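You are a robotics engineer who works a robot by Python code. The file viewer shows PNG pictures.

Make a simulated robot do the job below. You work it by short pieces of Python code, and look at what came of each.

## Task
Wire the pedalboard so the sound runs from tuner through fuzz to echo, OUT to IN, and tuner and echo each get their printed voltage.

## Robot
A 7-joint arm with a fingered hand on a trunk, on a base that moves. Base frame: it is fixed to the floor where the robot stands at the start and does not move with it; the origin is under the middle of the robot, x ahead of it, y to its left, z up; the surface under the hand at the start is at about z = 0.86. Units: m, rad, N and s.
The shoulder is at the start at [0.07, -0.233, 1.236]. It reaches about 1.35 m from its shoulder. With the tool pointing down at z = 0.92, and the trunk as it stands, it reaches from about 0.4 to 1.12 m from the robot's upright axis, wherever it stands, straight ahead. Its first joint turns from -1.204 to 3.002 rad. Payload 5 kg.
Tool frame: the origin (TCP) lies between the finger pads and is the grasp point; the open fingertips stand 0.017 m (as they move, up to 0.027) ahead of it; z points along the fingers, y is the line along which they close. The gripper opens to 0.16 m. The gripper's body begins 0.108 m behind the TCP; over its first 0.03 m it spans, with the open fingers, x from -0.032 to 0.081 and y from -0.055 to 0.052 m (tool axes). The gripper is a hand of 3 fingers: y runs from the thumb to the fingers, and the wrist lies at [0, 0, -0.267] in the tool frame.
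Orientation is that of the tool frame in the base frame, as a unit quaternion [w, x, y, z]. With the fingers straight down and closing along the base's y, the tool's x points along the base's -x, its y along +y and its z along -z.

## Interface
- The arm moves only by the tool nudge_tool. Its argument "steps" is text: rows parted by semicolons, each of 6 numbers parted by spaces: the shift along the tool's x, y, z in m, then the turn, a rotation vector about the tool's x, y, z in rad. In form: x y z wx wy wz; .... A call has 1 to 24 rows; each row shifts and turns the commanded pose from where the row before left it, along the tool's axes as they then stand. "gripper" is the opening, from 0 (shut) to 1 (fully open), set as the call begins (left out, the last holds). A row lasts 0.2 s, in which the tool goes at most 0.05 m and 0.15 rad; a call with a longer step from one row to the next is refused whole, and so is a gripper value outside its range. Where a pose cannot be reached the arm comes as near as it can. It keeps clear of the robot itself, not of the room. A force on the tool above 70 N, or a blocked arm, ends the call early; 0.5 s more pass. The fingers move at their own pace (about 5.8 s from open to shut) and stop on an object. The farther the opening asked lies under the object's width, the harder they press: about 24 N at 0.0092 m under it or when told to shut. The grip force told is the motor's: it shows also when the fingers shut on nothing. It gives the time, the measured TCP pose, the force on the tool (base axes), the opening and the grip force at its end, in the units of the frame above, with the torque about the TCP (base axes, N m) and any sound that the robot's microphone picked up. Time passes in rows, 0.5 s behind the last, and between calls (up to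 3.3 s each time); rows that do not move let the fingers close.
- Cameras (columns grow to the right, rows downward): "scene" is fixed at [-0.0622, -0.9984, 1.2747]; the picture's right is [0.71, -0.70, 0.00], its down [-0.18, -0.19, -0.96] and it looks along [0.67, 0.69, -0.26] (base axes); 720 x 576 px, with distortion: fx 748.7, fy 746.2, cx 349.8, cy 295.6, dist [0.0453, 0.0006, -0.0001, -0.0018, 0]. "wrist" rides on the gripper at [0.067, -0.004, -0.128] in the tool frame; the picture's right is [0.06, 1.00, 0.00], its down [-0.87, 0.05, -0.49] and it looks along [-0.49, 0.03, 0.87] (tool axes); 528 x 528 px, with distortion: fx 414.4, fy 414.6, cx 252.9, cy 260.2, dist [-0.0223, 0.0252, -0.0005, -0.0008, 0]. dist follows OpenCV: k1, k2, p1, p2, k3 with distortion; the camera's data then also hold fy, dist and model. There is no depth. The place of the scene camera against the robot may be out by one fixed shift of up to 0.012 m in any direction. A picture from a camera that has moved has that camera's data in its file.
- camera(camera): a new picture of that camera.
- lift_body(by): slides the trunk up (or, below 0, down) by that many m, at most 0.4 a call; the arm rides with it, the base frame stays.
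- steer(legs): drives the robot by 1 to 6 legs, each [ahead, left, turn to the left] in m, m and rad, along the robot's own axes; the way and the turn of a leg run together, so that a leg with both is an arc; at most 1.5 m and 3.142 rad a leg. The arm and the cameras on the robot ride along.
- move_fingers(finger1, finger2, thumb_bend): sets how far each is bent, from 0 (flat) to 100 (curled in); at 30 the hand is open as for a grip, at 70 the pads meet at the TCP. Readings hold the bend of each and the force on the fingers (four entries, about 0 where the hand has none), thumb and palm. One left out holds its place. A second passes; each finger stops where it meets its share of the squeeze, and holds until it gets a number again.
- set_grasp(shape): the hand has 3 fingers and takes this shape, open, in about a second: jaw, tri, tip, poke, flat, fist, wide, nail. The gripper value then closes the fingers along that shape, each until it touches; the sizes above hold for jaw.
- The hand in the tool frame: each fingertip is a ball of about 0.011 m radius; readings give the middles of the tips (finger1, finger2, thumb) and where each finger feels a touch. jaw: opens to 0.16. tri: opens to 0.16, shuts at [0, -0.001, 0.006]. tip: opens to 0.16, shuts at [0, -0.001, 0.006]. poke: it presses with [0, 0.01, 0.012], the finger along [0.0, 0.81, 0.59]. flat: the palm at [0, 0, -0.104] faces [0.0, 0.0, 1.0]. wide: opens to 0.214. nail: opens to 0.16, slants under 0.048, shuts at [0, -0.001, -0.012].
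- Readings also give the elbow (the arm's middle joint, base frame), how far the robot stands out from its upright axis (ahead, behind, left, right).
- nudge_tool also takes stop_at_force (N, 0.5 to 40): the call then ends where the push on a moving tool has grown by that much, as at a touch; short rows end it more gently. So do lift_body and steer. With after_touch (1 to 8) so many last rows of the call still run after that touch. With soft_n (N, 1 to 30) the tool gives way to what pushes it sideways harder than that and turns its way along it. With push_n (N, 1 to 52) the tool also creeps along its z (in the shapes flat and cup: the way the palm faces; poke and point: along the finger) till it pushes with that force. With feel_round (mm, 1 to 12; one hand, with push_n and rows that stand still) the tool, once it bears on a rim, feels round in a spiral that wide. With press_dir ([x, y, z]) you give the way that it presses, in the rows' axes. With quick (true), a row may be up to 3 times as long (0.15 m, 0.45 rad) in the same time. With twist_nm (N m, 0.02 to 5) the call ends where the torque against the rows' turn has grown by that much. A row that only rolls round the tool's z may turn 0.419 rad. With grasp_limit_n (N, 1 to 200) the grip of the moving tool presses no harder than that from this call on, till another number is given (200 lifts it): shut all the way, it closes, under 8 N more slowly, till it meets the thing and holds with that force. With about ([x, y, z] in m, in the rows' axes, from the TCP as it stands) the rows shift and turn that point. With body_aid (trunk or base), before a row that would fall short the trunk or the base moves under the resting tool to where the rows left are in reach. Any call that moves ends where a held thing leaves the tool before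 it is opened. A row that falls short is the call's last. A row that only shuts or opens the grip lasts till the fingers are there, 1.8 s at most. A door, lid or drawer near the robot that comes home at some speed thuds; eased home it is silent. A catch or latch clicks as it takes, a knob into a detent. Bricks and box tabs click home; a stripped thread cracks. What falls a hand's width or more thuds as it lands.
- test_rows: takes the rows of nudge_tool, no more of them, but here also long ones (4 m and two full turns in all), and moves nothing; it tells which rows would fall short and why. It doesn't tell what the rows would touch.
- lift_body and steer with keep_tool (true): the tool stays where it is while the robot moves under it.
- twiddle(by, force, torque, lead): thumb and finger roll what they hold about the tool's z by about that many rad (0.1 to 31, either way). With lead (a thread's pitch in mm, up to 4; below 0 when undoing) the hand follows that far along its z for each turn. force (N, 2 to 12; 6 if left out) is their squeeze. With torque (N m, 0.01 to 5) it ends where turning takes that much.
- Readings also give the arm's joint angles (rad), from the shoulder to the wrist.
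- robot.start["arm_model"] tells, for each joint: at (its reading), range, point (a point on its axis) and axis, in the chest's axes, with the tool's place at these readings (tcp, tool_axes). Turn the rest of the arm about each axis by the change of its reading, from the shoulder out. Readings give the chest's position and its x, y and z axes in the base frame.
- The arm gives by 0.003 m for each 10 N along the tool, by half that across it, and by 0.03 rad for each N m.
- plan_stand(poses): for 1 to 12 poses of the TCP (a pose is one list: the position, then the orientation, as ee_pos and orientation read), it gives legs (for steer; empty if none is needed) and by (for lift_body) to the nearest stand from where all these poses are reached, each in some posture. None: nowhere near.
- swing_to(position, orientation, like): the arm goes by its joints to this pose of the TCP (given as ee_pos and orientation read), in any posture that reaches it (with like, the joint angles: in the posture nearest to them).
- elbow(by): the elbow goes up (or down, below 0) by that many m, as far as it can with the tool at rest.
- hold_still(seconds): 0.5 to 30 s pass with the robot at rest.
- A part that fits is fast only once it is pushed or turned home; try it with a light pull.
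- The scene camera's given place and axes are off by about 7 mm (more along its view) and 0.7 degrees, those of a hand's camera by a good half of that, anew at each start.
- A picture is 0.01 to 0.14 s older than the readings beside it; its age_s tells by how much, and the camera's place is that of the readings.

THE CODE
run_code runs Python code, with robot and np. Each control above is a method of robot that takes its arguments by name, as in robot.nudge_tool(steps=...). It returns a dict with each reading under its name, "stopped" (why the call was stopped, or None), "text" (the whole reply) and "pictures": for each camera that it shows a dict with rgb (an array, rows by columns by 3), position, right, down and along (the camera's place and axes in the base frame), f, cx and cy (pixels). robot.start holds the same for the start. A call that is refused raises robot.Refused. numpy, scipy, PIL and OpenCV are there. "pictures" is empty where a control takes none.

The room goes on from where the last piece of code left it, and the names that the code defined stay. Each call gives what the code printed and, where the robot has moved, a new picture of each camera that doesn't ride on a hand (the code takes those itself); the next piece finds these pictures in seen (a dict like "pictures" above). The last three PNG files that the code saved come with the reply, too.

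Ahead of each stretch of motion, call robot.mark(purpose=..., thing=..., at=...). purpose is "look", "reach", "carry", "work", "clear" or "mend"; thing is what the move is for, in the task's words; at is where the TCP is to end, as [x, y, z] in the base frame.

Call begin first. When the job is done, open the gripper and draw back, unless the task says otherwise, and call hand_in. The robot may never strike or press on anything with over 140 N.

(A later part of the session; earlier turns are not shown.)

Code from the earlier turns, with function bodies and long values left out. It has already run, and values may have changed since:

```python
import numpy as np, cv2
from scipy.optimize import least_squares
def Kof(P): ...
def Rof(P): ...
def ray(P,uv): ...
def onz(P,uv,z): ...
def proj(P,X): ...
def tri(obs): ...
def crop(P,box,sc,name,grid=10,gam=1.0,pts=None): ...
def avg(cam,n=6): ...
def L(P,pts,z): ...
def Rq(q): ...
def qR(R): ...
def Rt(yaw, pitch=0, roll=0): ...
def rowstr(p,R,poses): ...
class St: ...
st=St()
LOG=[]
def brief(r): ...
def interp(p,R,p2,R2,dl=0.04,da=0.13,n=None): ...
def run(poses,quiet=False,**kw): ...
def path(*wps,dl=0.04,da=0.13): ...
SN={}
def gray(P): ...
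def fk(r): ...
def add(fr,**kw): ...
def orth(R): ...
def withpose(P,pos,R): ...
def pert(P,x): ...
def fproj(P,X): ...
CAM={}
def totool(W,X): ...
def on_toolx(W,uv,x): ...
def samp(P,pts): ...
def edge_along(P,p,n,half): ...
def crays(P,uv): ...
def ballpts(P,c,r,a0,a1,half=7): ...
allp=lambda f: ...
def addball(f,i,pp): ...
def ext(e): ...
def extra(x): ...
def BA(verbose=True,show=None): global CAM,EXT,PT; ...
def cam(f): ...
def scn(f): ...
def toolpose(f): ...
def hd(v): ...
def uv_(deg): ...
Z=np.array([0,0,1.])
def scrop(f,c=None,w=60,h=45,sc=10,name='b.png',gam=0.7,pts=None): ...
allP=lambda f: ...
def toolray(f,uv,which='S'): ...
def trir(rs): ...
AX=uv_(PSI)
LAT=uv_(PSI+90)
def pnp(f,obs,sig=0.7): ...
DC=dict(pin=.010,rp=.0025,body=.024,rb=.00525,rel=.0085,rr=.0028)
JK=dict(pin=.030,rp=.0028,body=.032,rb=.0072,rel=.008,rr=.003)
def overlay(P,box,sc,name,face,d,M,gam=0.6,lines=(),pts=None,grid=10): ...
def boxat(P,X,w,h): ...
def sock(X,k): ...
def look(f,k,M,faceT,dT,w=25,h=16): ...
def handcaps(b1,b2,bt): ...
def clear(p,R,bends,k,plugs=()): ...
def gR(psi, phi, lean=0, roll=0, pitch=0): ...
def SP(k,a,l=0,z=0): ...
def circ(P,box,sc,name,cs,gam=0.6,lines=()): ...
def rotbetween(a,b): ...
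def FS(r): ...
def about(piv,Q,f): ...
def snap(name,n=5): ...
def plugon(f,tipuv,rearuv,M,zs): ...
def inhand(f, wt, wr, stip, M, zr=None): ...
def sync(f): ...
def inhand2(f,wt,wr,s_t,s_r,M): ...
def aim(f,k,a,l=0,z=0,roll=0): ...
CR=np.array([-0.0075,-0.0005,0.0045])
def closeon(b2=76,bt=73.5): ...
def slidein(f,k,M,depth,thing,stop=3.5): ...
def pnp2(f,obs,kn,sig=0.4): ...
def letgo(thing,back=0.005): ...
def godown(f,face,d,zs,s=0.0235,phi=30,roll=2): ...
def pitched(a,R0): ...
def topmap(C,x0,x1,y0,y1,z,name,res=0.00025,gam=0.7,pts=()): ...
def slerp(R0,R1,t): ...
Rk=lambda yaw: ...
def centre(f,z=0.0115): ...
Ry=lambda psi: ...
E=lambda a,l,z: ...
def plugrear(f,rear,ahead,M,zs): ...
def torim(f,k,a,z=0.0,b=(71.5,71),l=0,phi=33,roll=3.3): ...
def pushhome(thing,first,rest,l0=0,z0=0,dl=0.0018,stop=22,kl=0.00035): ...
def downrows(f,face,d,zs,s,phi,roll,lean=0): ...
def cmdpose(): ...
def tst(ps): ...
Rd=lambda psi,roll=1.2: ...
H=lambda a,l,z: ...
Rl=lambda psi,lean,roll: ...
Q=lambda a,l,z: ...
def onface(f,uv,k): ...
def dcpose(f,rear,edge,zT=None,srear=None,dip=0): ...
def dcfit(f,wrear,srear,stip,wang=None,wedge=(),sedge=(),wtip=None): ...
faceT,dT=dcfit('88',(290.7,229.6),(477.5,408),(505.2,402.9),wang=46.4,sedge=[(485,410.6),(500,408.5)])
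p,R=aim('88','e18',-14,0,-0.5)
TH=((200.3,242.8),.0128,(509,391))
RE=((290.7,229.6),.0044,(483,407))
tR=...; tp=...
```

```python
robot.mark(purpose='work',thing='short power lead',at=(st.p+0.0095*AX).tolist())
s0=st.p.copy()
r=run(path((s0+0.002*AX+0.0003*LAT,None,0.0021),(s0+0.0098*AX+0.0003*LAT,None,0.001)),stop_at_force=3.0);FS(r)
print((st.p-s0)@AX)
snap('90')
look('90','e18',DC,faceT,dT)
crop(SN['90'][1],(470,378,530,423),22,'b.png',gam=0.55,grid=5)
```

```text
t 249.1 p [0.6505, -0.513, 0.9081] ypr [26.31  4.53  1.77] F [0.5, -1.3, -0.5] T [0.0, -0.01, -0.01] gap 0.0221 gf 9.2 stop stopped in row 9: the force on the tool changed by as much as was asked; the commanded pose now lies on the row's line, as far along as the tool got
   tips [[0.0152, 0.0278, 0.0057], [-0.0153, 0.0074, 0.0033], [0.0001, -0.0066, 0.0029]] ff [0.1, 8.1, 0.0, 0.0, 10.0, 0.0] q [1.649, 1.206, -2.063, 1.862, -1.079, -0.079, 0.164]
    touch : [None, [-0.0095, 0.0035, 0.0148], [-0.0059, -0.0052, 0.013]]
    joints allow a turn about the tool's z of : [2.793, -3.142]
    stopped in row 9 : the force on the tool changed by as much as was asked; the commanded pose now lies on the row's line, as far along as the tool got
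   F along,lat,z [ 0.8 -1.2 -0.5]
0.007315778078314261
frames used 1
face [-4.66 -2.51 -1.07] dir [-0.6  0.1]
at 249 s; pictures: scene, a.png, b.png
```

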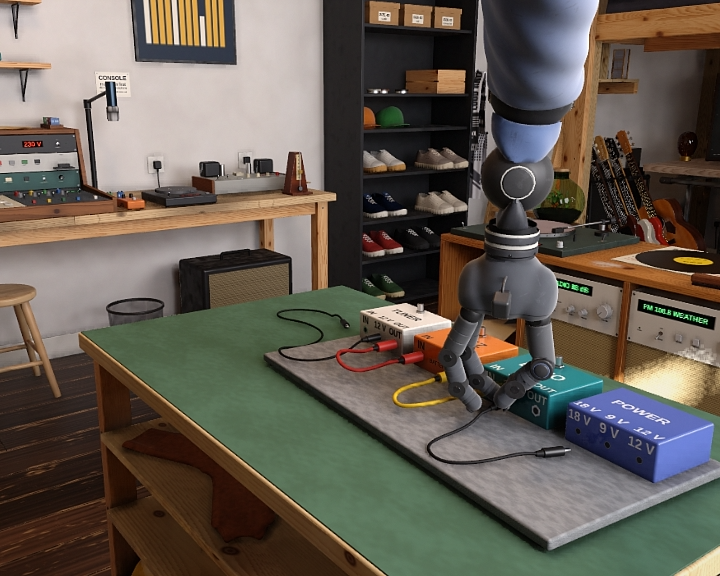

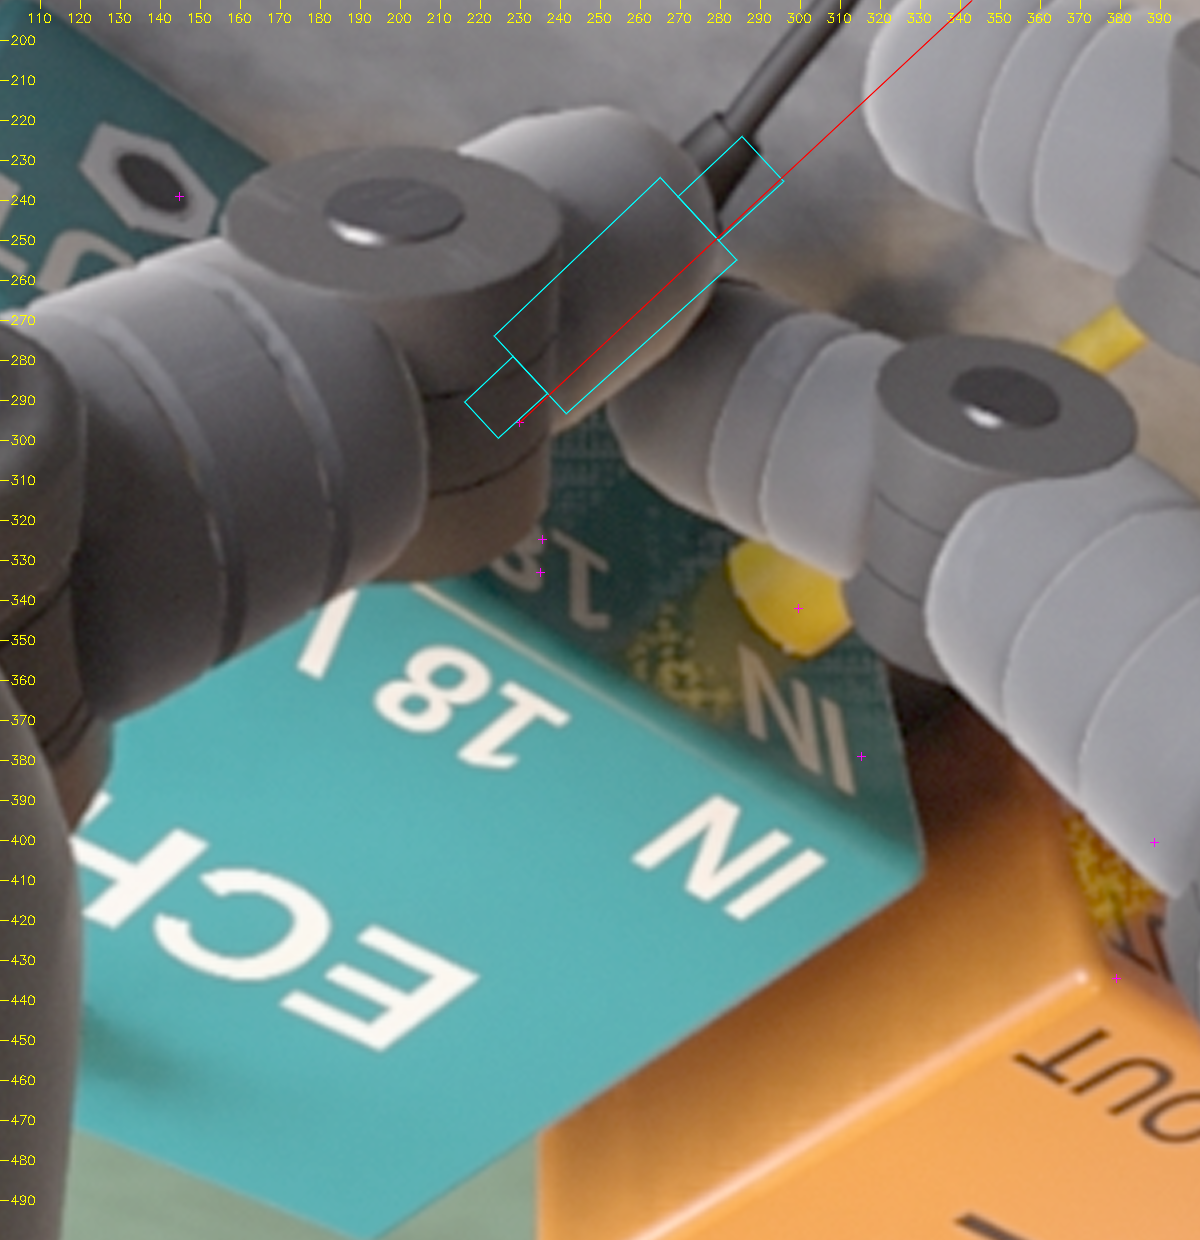

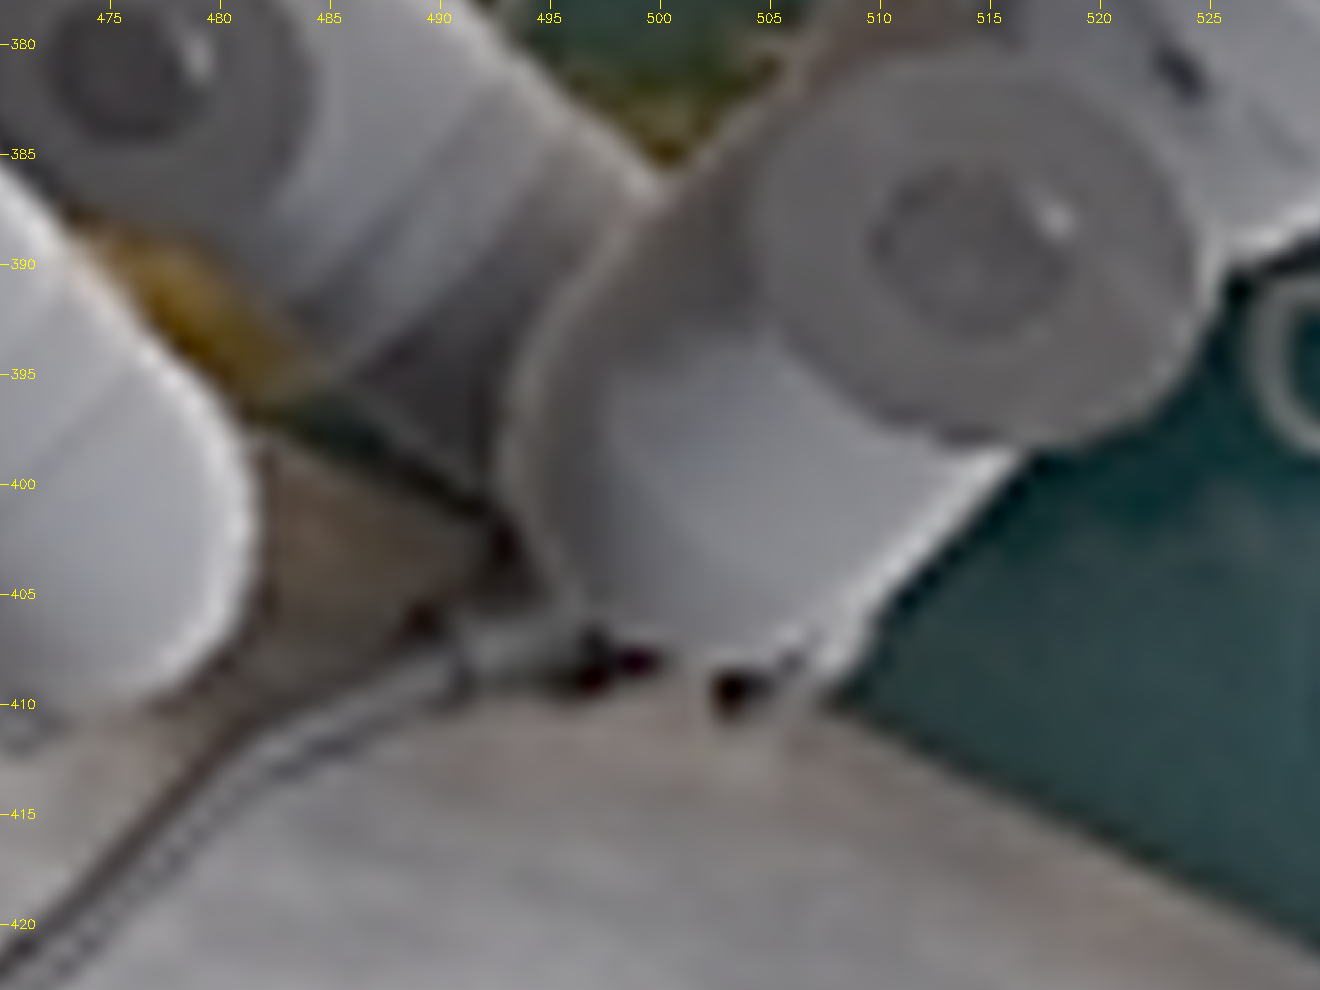

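```python
pnp2('90',dict(eI=(310,378.3),eOUT=(137.5,235.5)),[((199,242.5),.0128,(514,389.2))],sig=.4)
b,e=tri([(cam('90'),(285,223)),(CAM['S'],(489.5,407.8))]);print(sock(b,'e18'),e)
crop(cam('90'),(240,190,330,280),10,'a.png',gam=0.45)
for r in LOG:
    if 20<r['time_s']<27: print(r['time_s'],sock(np.array(r['ee_pos']),'t12'),r['wrist_force'],r['stopped'])
crop(cam('11'),(170,180,340,380),6,'b.png',gam=0.5,pts=allP('11'))
```

```text
pnp [ 0.0023  0.0015  0.0012  0.0032 -0.0003 -0.0027] [-0.6 -1.5  0.4  0.8  0.8  3. ]
[-38.17  -2.73  -1.88] [0.1, 0.1]
20.8 [-32.33  -2.3   14.79] [-0.5, -0.3, 0.2] stopped in row 13: the force on the tool changed by as much as was asked; the commanded pose now lies on the row's line, as far along as the tool got
22.1 [-28.18  -5.12  15.39] [-0.6, 0.2, 2.3] stopped in row 5: the held thing left the tool; the commanded pose is now the measured one
22.9 [-26.26  -4.52  16.59] [-0.4, -0.2, 1.1] None
25.9 [-31.6   -3.88   6.79] [0.5, -0.9, -0.3] None
at 249 s; pictures: a.png, b.png
```

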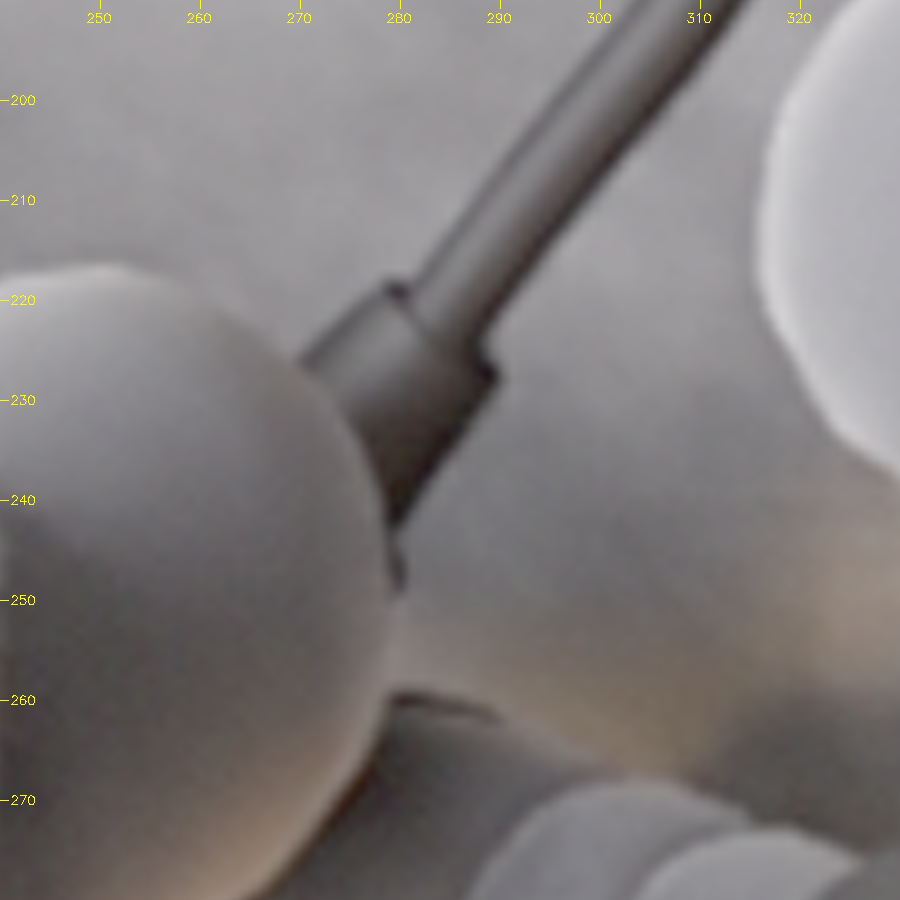

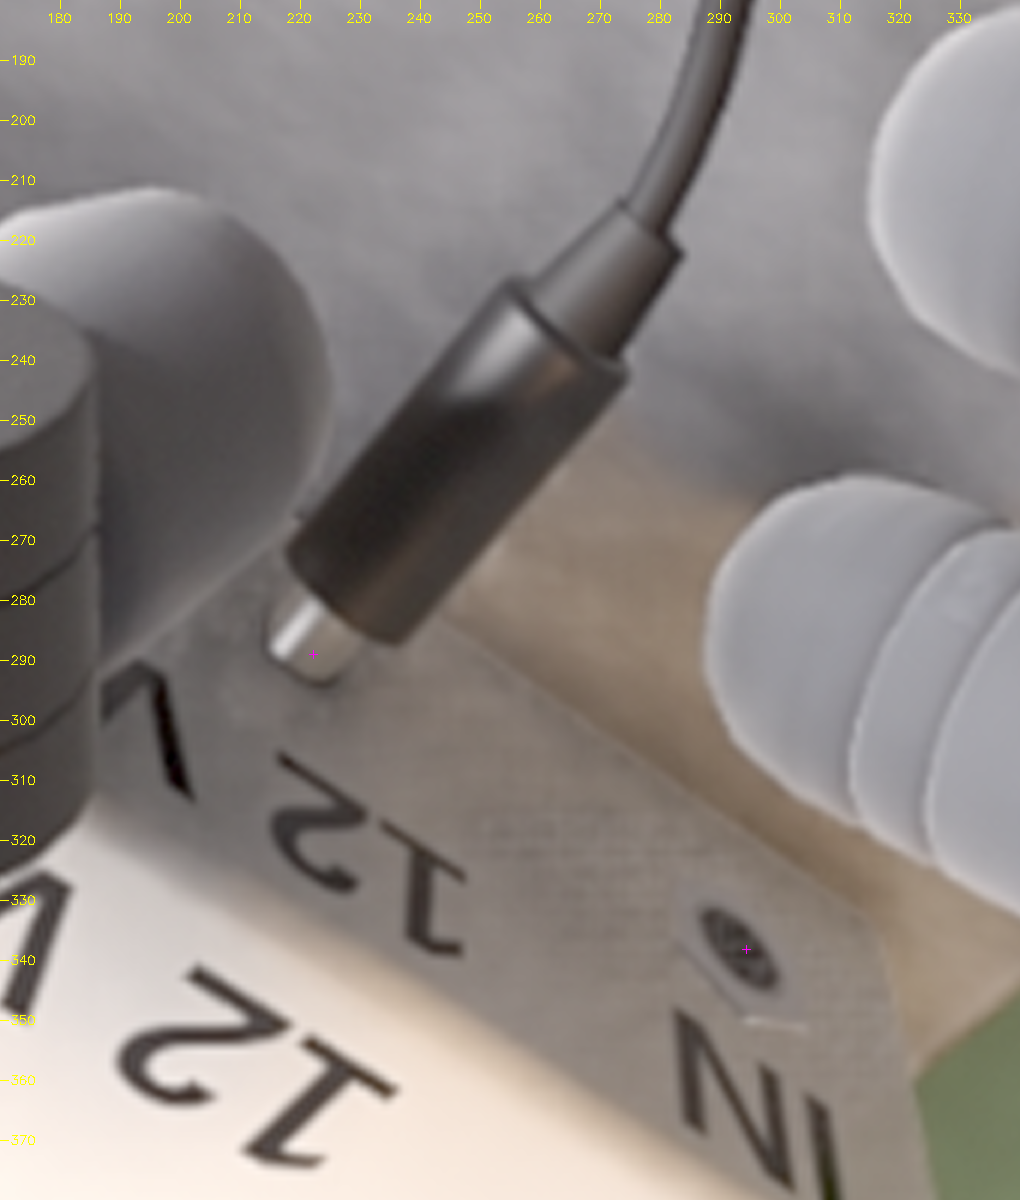

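```python
s0=st.p.copy();a=s0+0.0013*LAT+0.0007*Z+0.0003*AX
r=run(path((a,None,0.001),(a+0.0014*AX,None,0.0007)),stop_at_force=2.5);FS(r)
print((st.p-s0)@AX)
snap('91')
look('91','e18',DC,faceT,dT)
crop(SN['91'][1],(470,378,530,423),22,'b.png',gam=0.55,grid=5)
```

```text
t 250.4 p [0.6497, -0.5107, 0.9088] ypr [26.66  4.48  2.  ] F [0.0, -1.3, -1.1] T [0.03, 0.04, -0.03] gap 0.0222 gf 7.0 stop stopped in row 4: the force on the tool changed by as much as was asked; the commanded pose now lies on the row's line, as far along as the tool got
   tips [[0.0152, 0.0278, 0.0057], [-0.0146, 0.0075, 0.0033], [0.0001, -0.0066, 0.0029]] ff [0.0, 5.2, 0.0, 0.0, 7.9, 0.1] q [1.649, 1.204, -2.061, 1.864, -1.08, -0.077, 0.157]
    touch : [None, [-0.0093, 0.0035, 0.0142], [-0.0063, -0.0054, 0.014]]
    joints allow a turn about the tool's z of : [2.793, -3.142]
    stopped in row 4 : the force on the tool changed by as much as was asked; the commanded pose now lies on the row's line, as far along as the tool got
   F along,lat,z [ 0.3 -1.3 -1.1]
-0.001245489888588303
frames used 2
face [-5.09 -1.25  0.28] dir [-0.1  0. ]
at 250 s; pictures: scene, a.png, b.png
```

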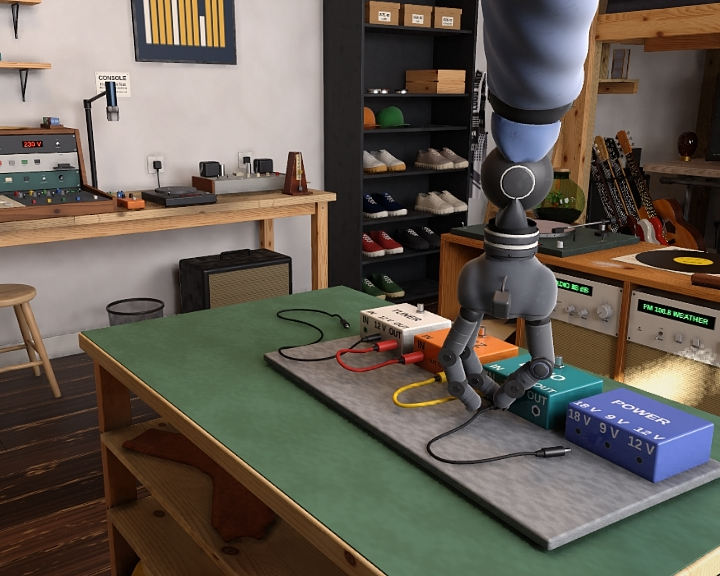

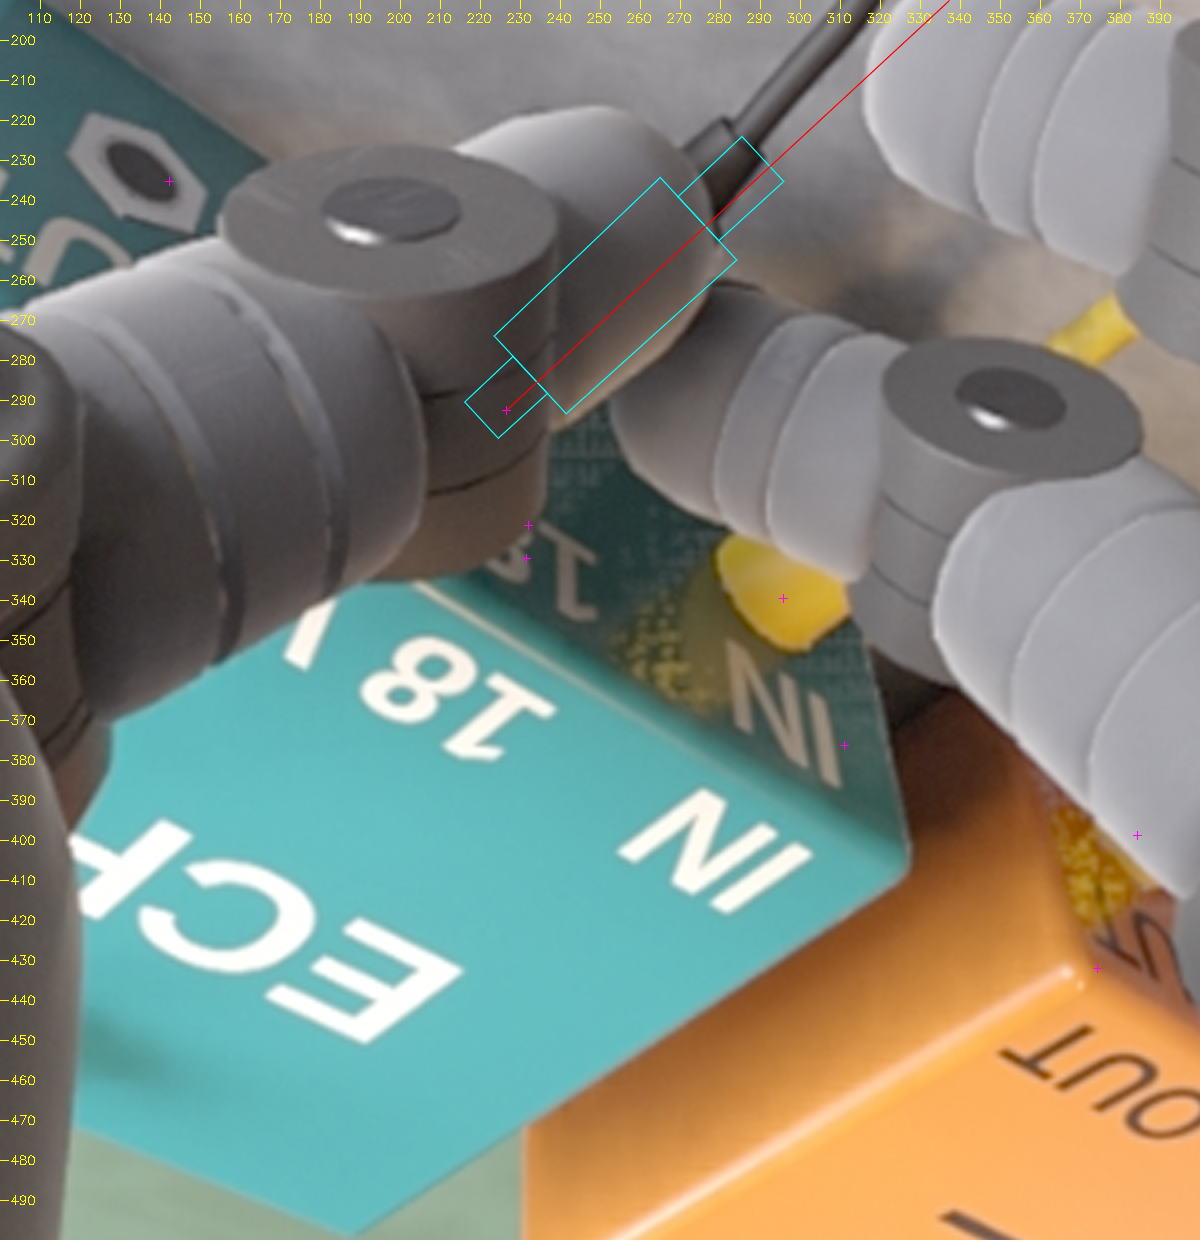

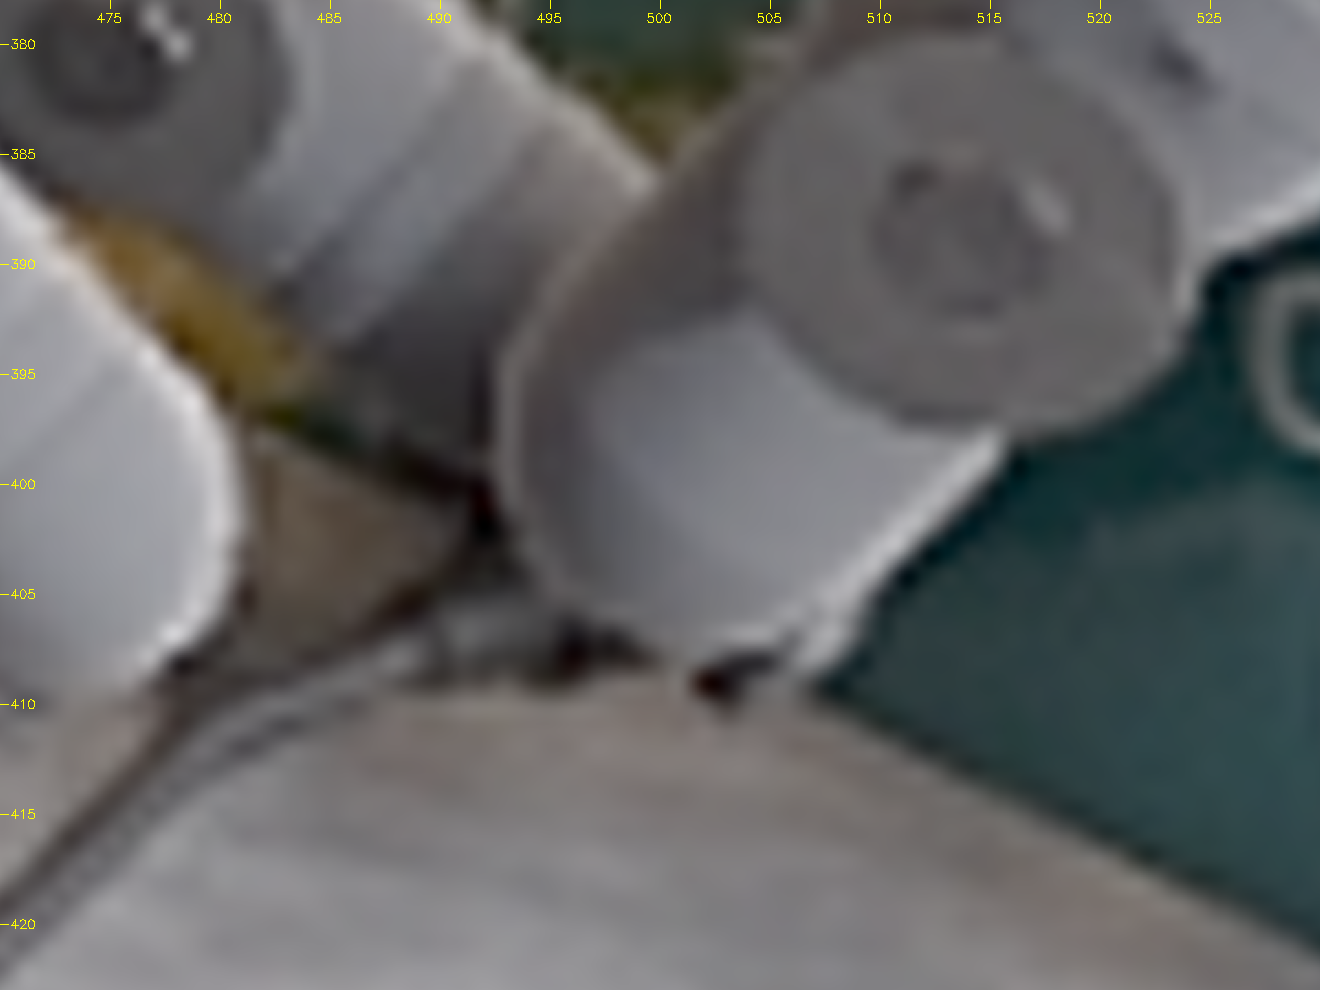

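```python
r=robot.move_fingers(finger1=59,finger2=69.3,thumb_bend=70.2);st.last=r;brief(r)
snap('92')
crop(cam('92'),(110,180,340,400),5,'a.png',gam=0.5,pts=allP('92'))
crop(SN['92'][1],(465,372,535,423),19,'b.png',gam=0.55,grid=5)
```

```text
t 251.4 p [0.6493, -0.5106, 0.909] ypr [26.89  4.46  1.88] F [0.4, 0.1, 0.7] T [-0.02, -0.01, 0.01] gap 0.0317 gf 0.1 stop None
   tips [[0.0156, 0.0328, 0.006], [-0.0154, 0.0125, 0.0056], [0.0002, -0.0128, 0.005]] ff [0.0, 0.0, 0.0, 0.0, 0.0, 0.0] q [1.649, 1.206, -2.061, 1.864, -1.08, -0.077, 0.155]
    mean force : [0.06, -0.52, -0.05]
frames used 3
at 251 s; pictures: scene, a.png, b.png
```

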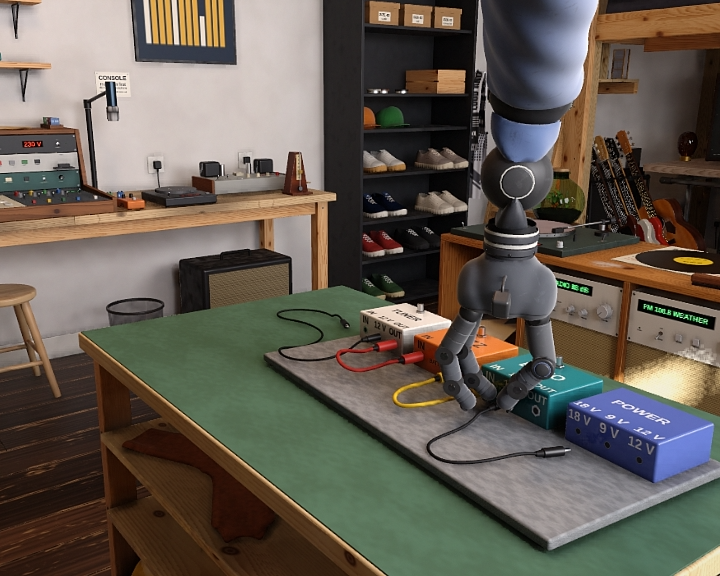

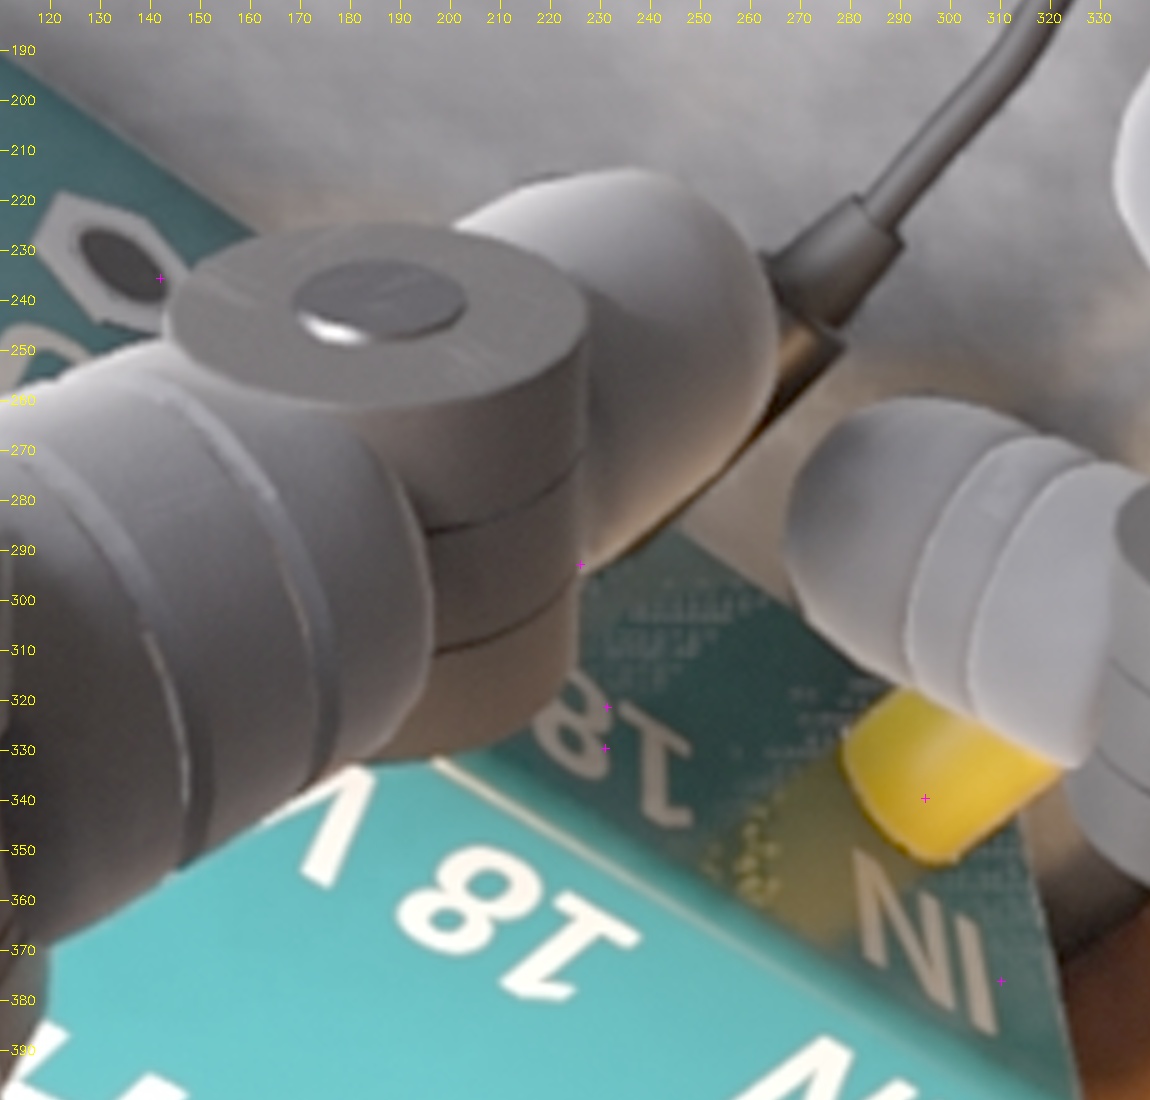

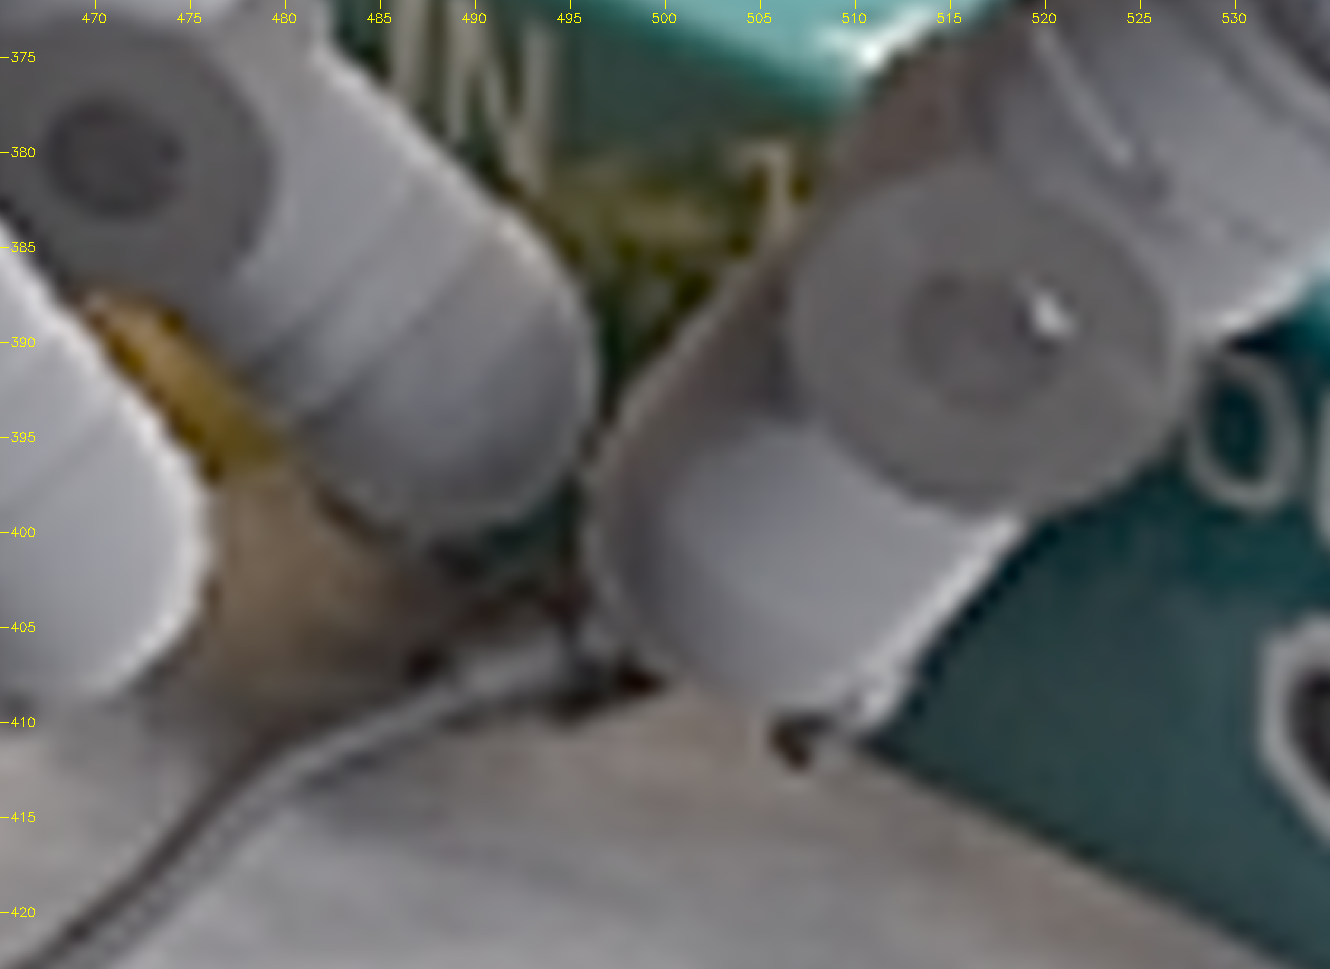

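```python
pnp2('92',dict(eI=(306,376.5),e8b=(224.5,328.8),eOUT=(134.5,233)),[((186,240),.0128,(517,390))],sig=.4)
b,e=tri([(cam('92'),(286,224)),(CAM['S'],(488.5,408.3))]);s=sock(b,'e18');print(s,e)
def dcrim(f,k,s,R=None):
    tp,tR=toolpose(f);R2=tR if R is None else R;p=st.p+SP(k,s[0],0.6*s[1]-0.3,0.6*s[2])-(tp+R2@CR);R2=R2@tR.T@st.R;d=p-st.p;print(d@np.array([AX,LAT,Z]).T*1000)
    h=d-d[2]*Z
    return run(path((st.p+0.7*h+0.1*d[2]*Z,R2,0.005),(st.p+h+0.5*d[2]*Z,R2,0.005),(p,R2,0.003)),quiet=True)
r=dcrim('92','e18',s);FS(r)
snap('93')
crop(cam('93'),(150,190,380,410),5,'a.png',gam=0.5,pts=np.r_[allP('93'),centre('93',0.0045)])
crop(SN['93'][1],(455,378,525,429),19,'b.png',gam=0.55,grid=5)
```

```text
pnp [ 0.0021  0.001   0.002   0.0024  0.0003 -0.0012] [-1.  -0.9  0.6 -0.3  0.5  0.5 -0.5  2.3]
[-37.79  -0.34  -3.49] [0.1, 0.1]
[-14.4132  -1.3105 -10.7893]
   F along,lat,z [ 0.2  0.2 -0.2]
at 253 s; pictures: scene, a.png, b.png
```

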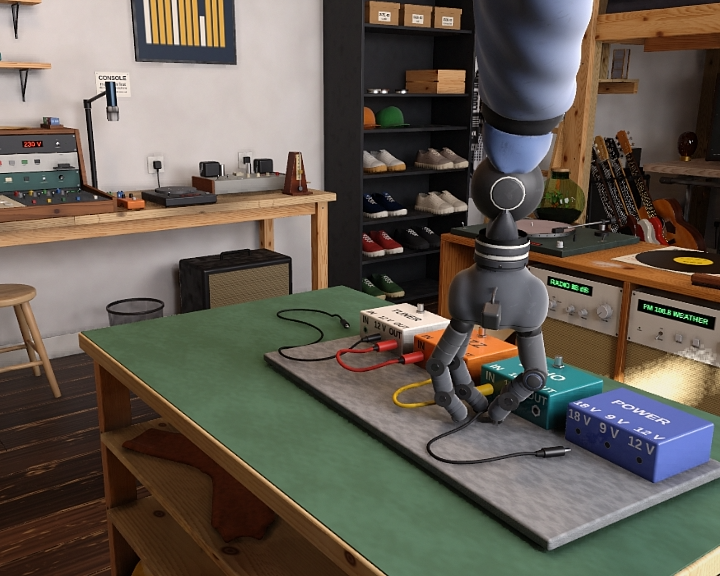

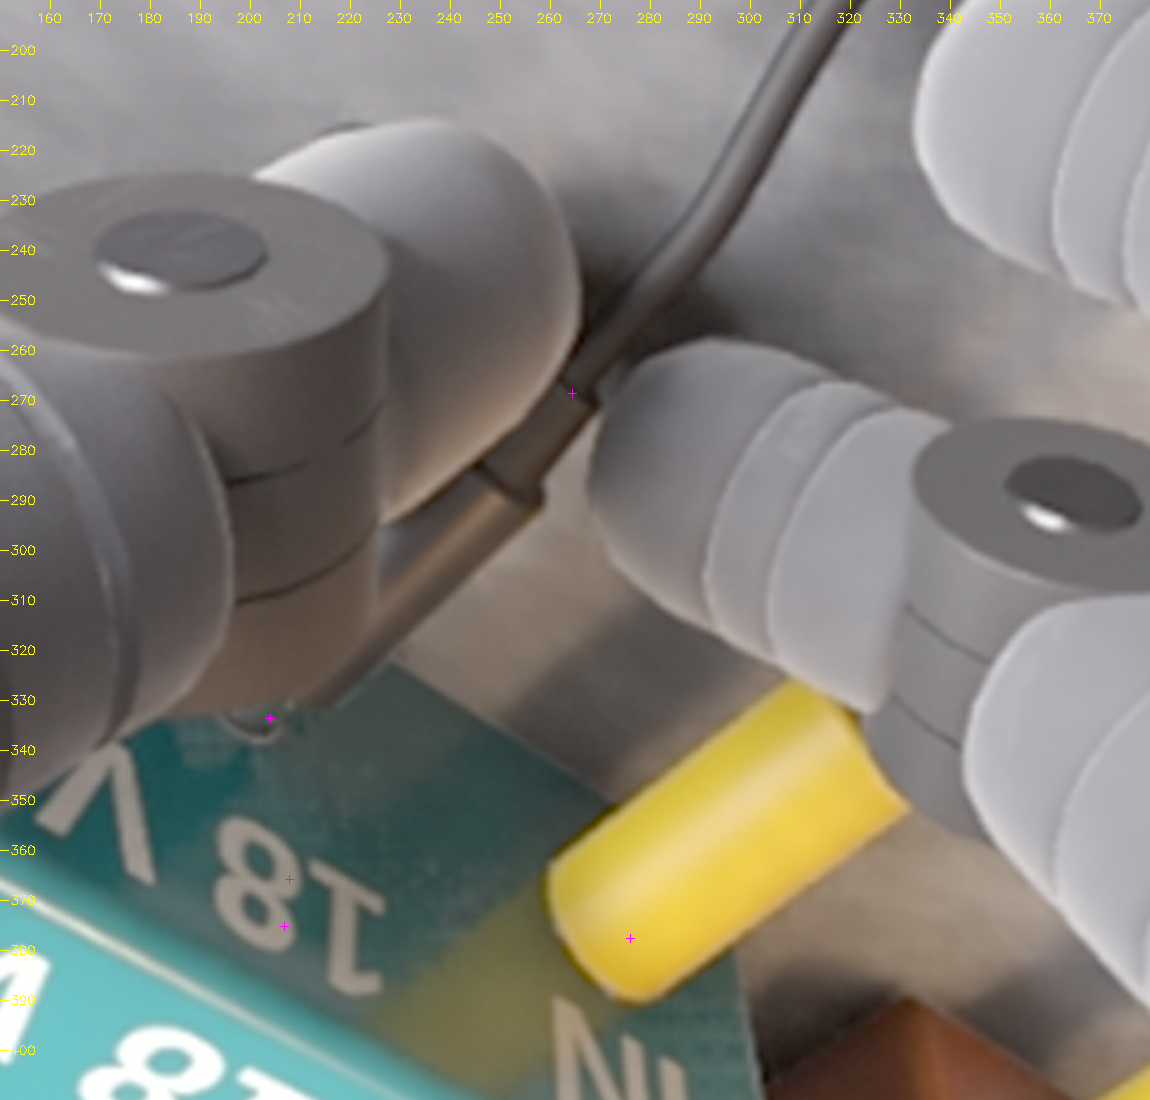

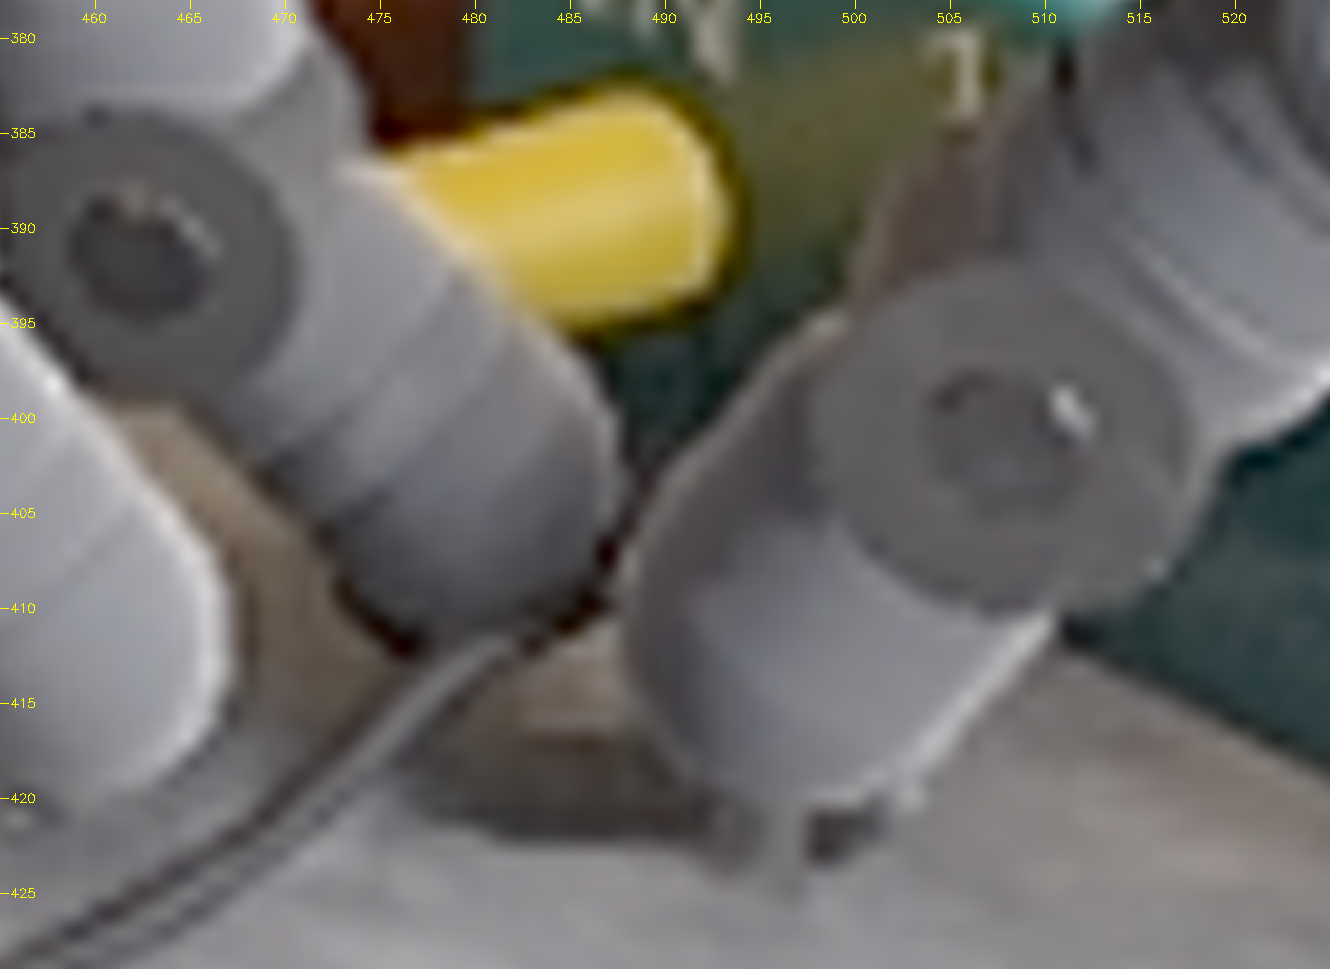

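```python
r=robot.move_fingers(finger2=72.4,thumb_bend=72.2);st.last=r;brief(r);FS(r)
snap('94')
crop(cam('94'),(150,190,380,410),5,'a.png',gam=0.5,pts=np.r_[allP('94'),centre('94',0.0045)])
crop(SN['94'][1],(455,378,525,429),19,'b.png',gam=0.55,grid=5)
```

```text
t 254.2 p [0.6343, -0.5105, 0.8986] ypr [26.91  4.46  1.88] F [-2.0, 0.9, 0.2] T [0.0, 0.02, 0.05] gap 0.0296 gf 6.2 stop None
   tips [[0.0156, 0.0328, 0.006], [-0.0153, 0.0078, 0.0037], [-0.0002, -0.0085, 0.0026]] ff [0.0, 7.1, 0.1, 0.1, 5.8, 0.0] q [1.63, 1.222, -2.061, 1.887, -1.066, -0.098, 0.157]
    mean force : [-0.33, 0.49, -0.23]
    touch : [None, [-0.0109, 0.0016, 0.006], [-0.0077, -0.0036, 0.0068]]
   F along,lat,z [-0.4  0.4 -0.2]
at 254 s; pictures: scene, a.png, b.png
```

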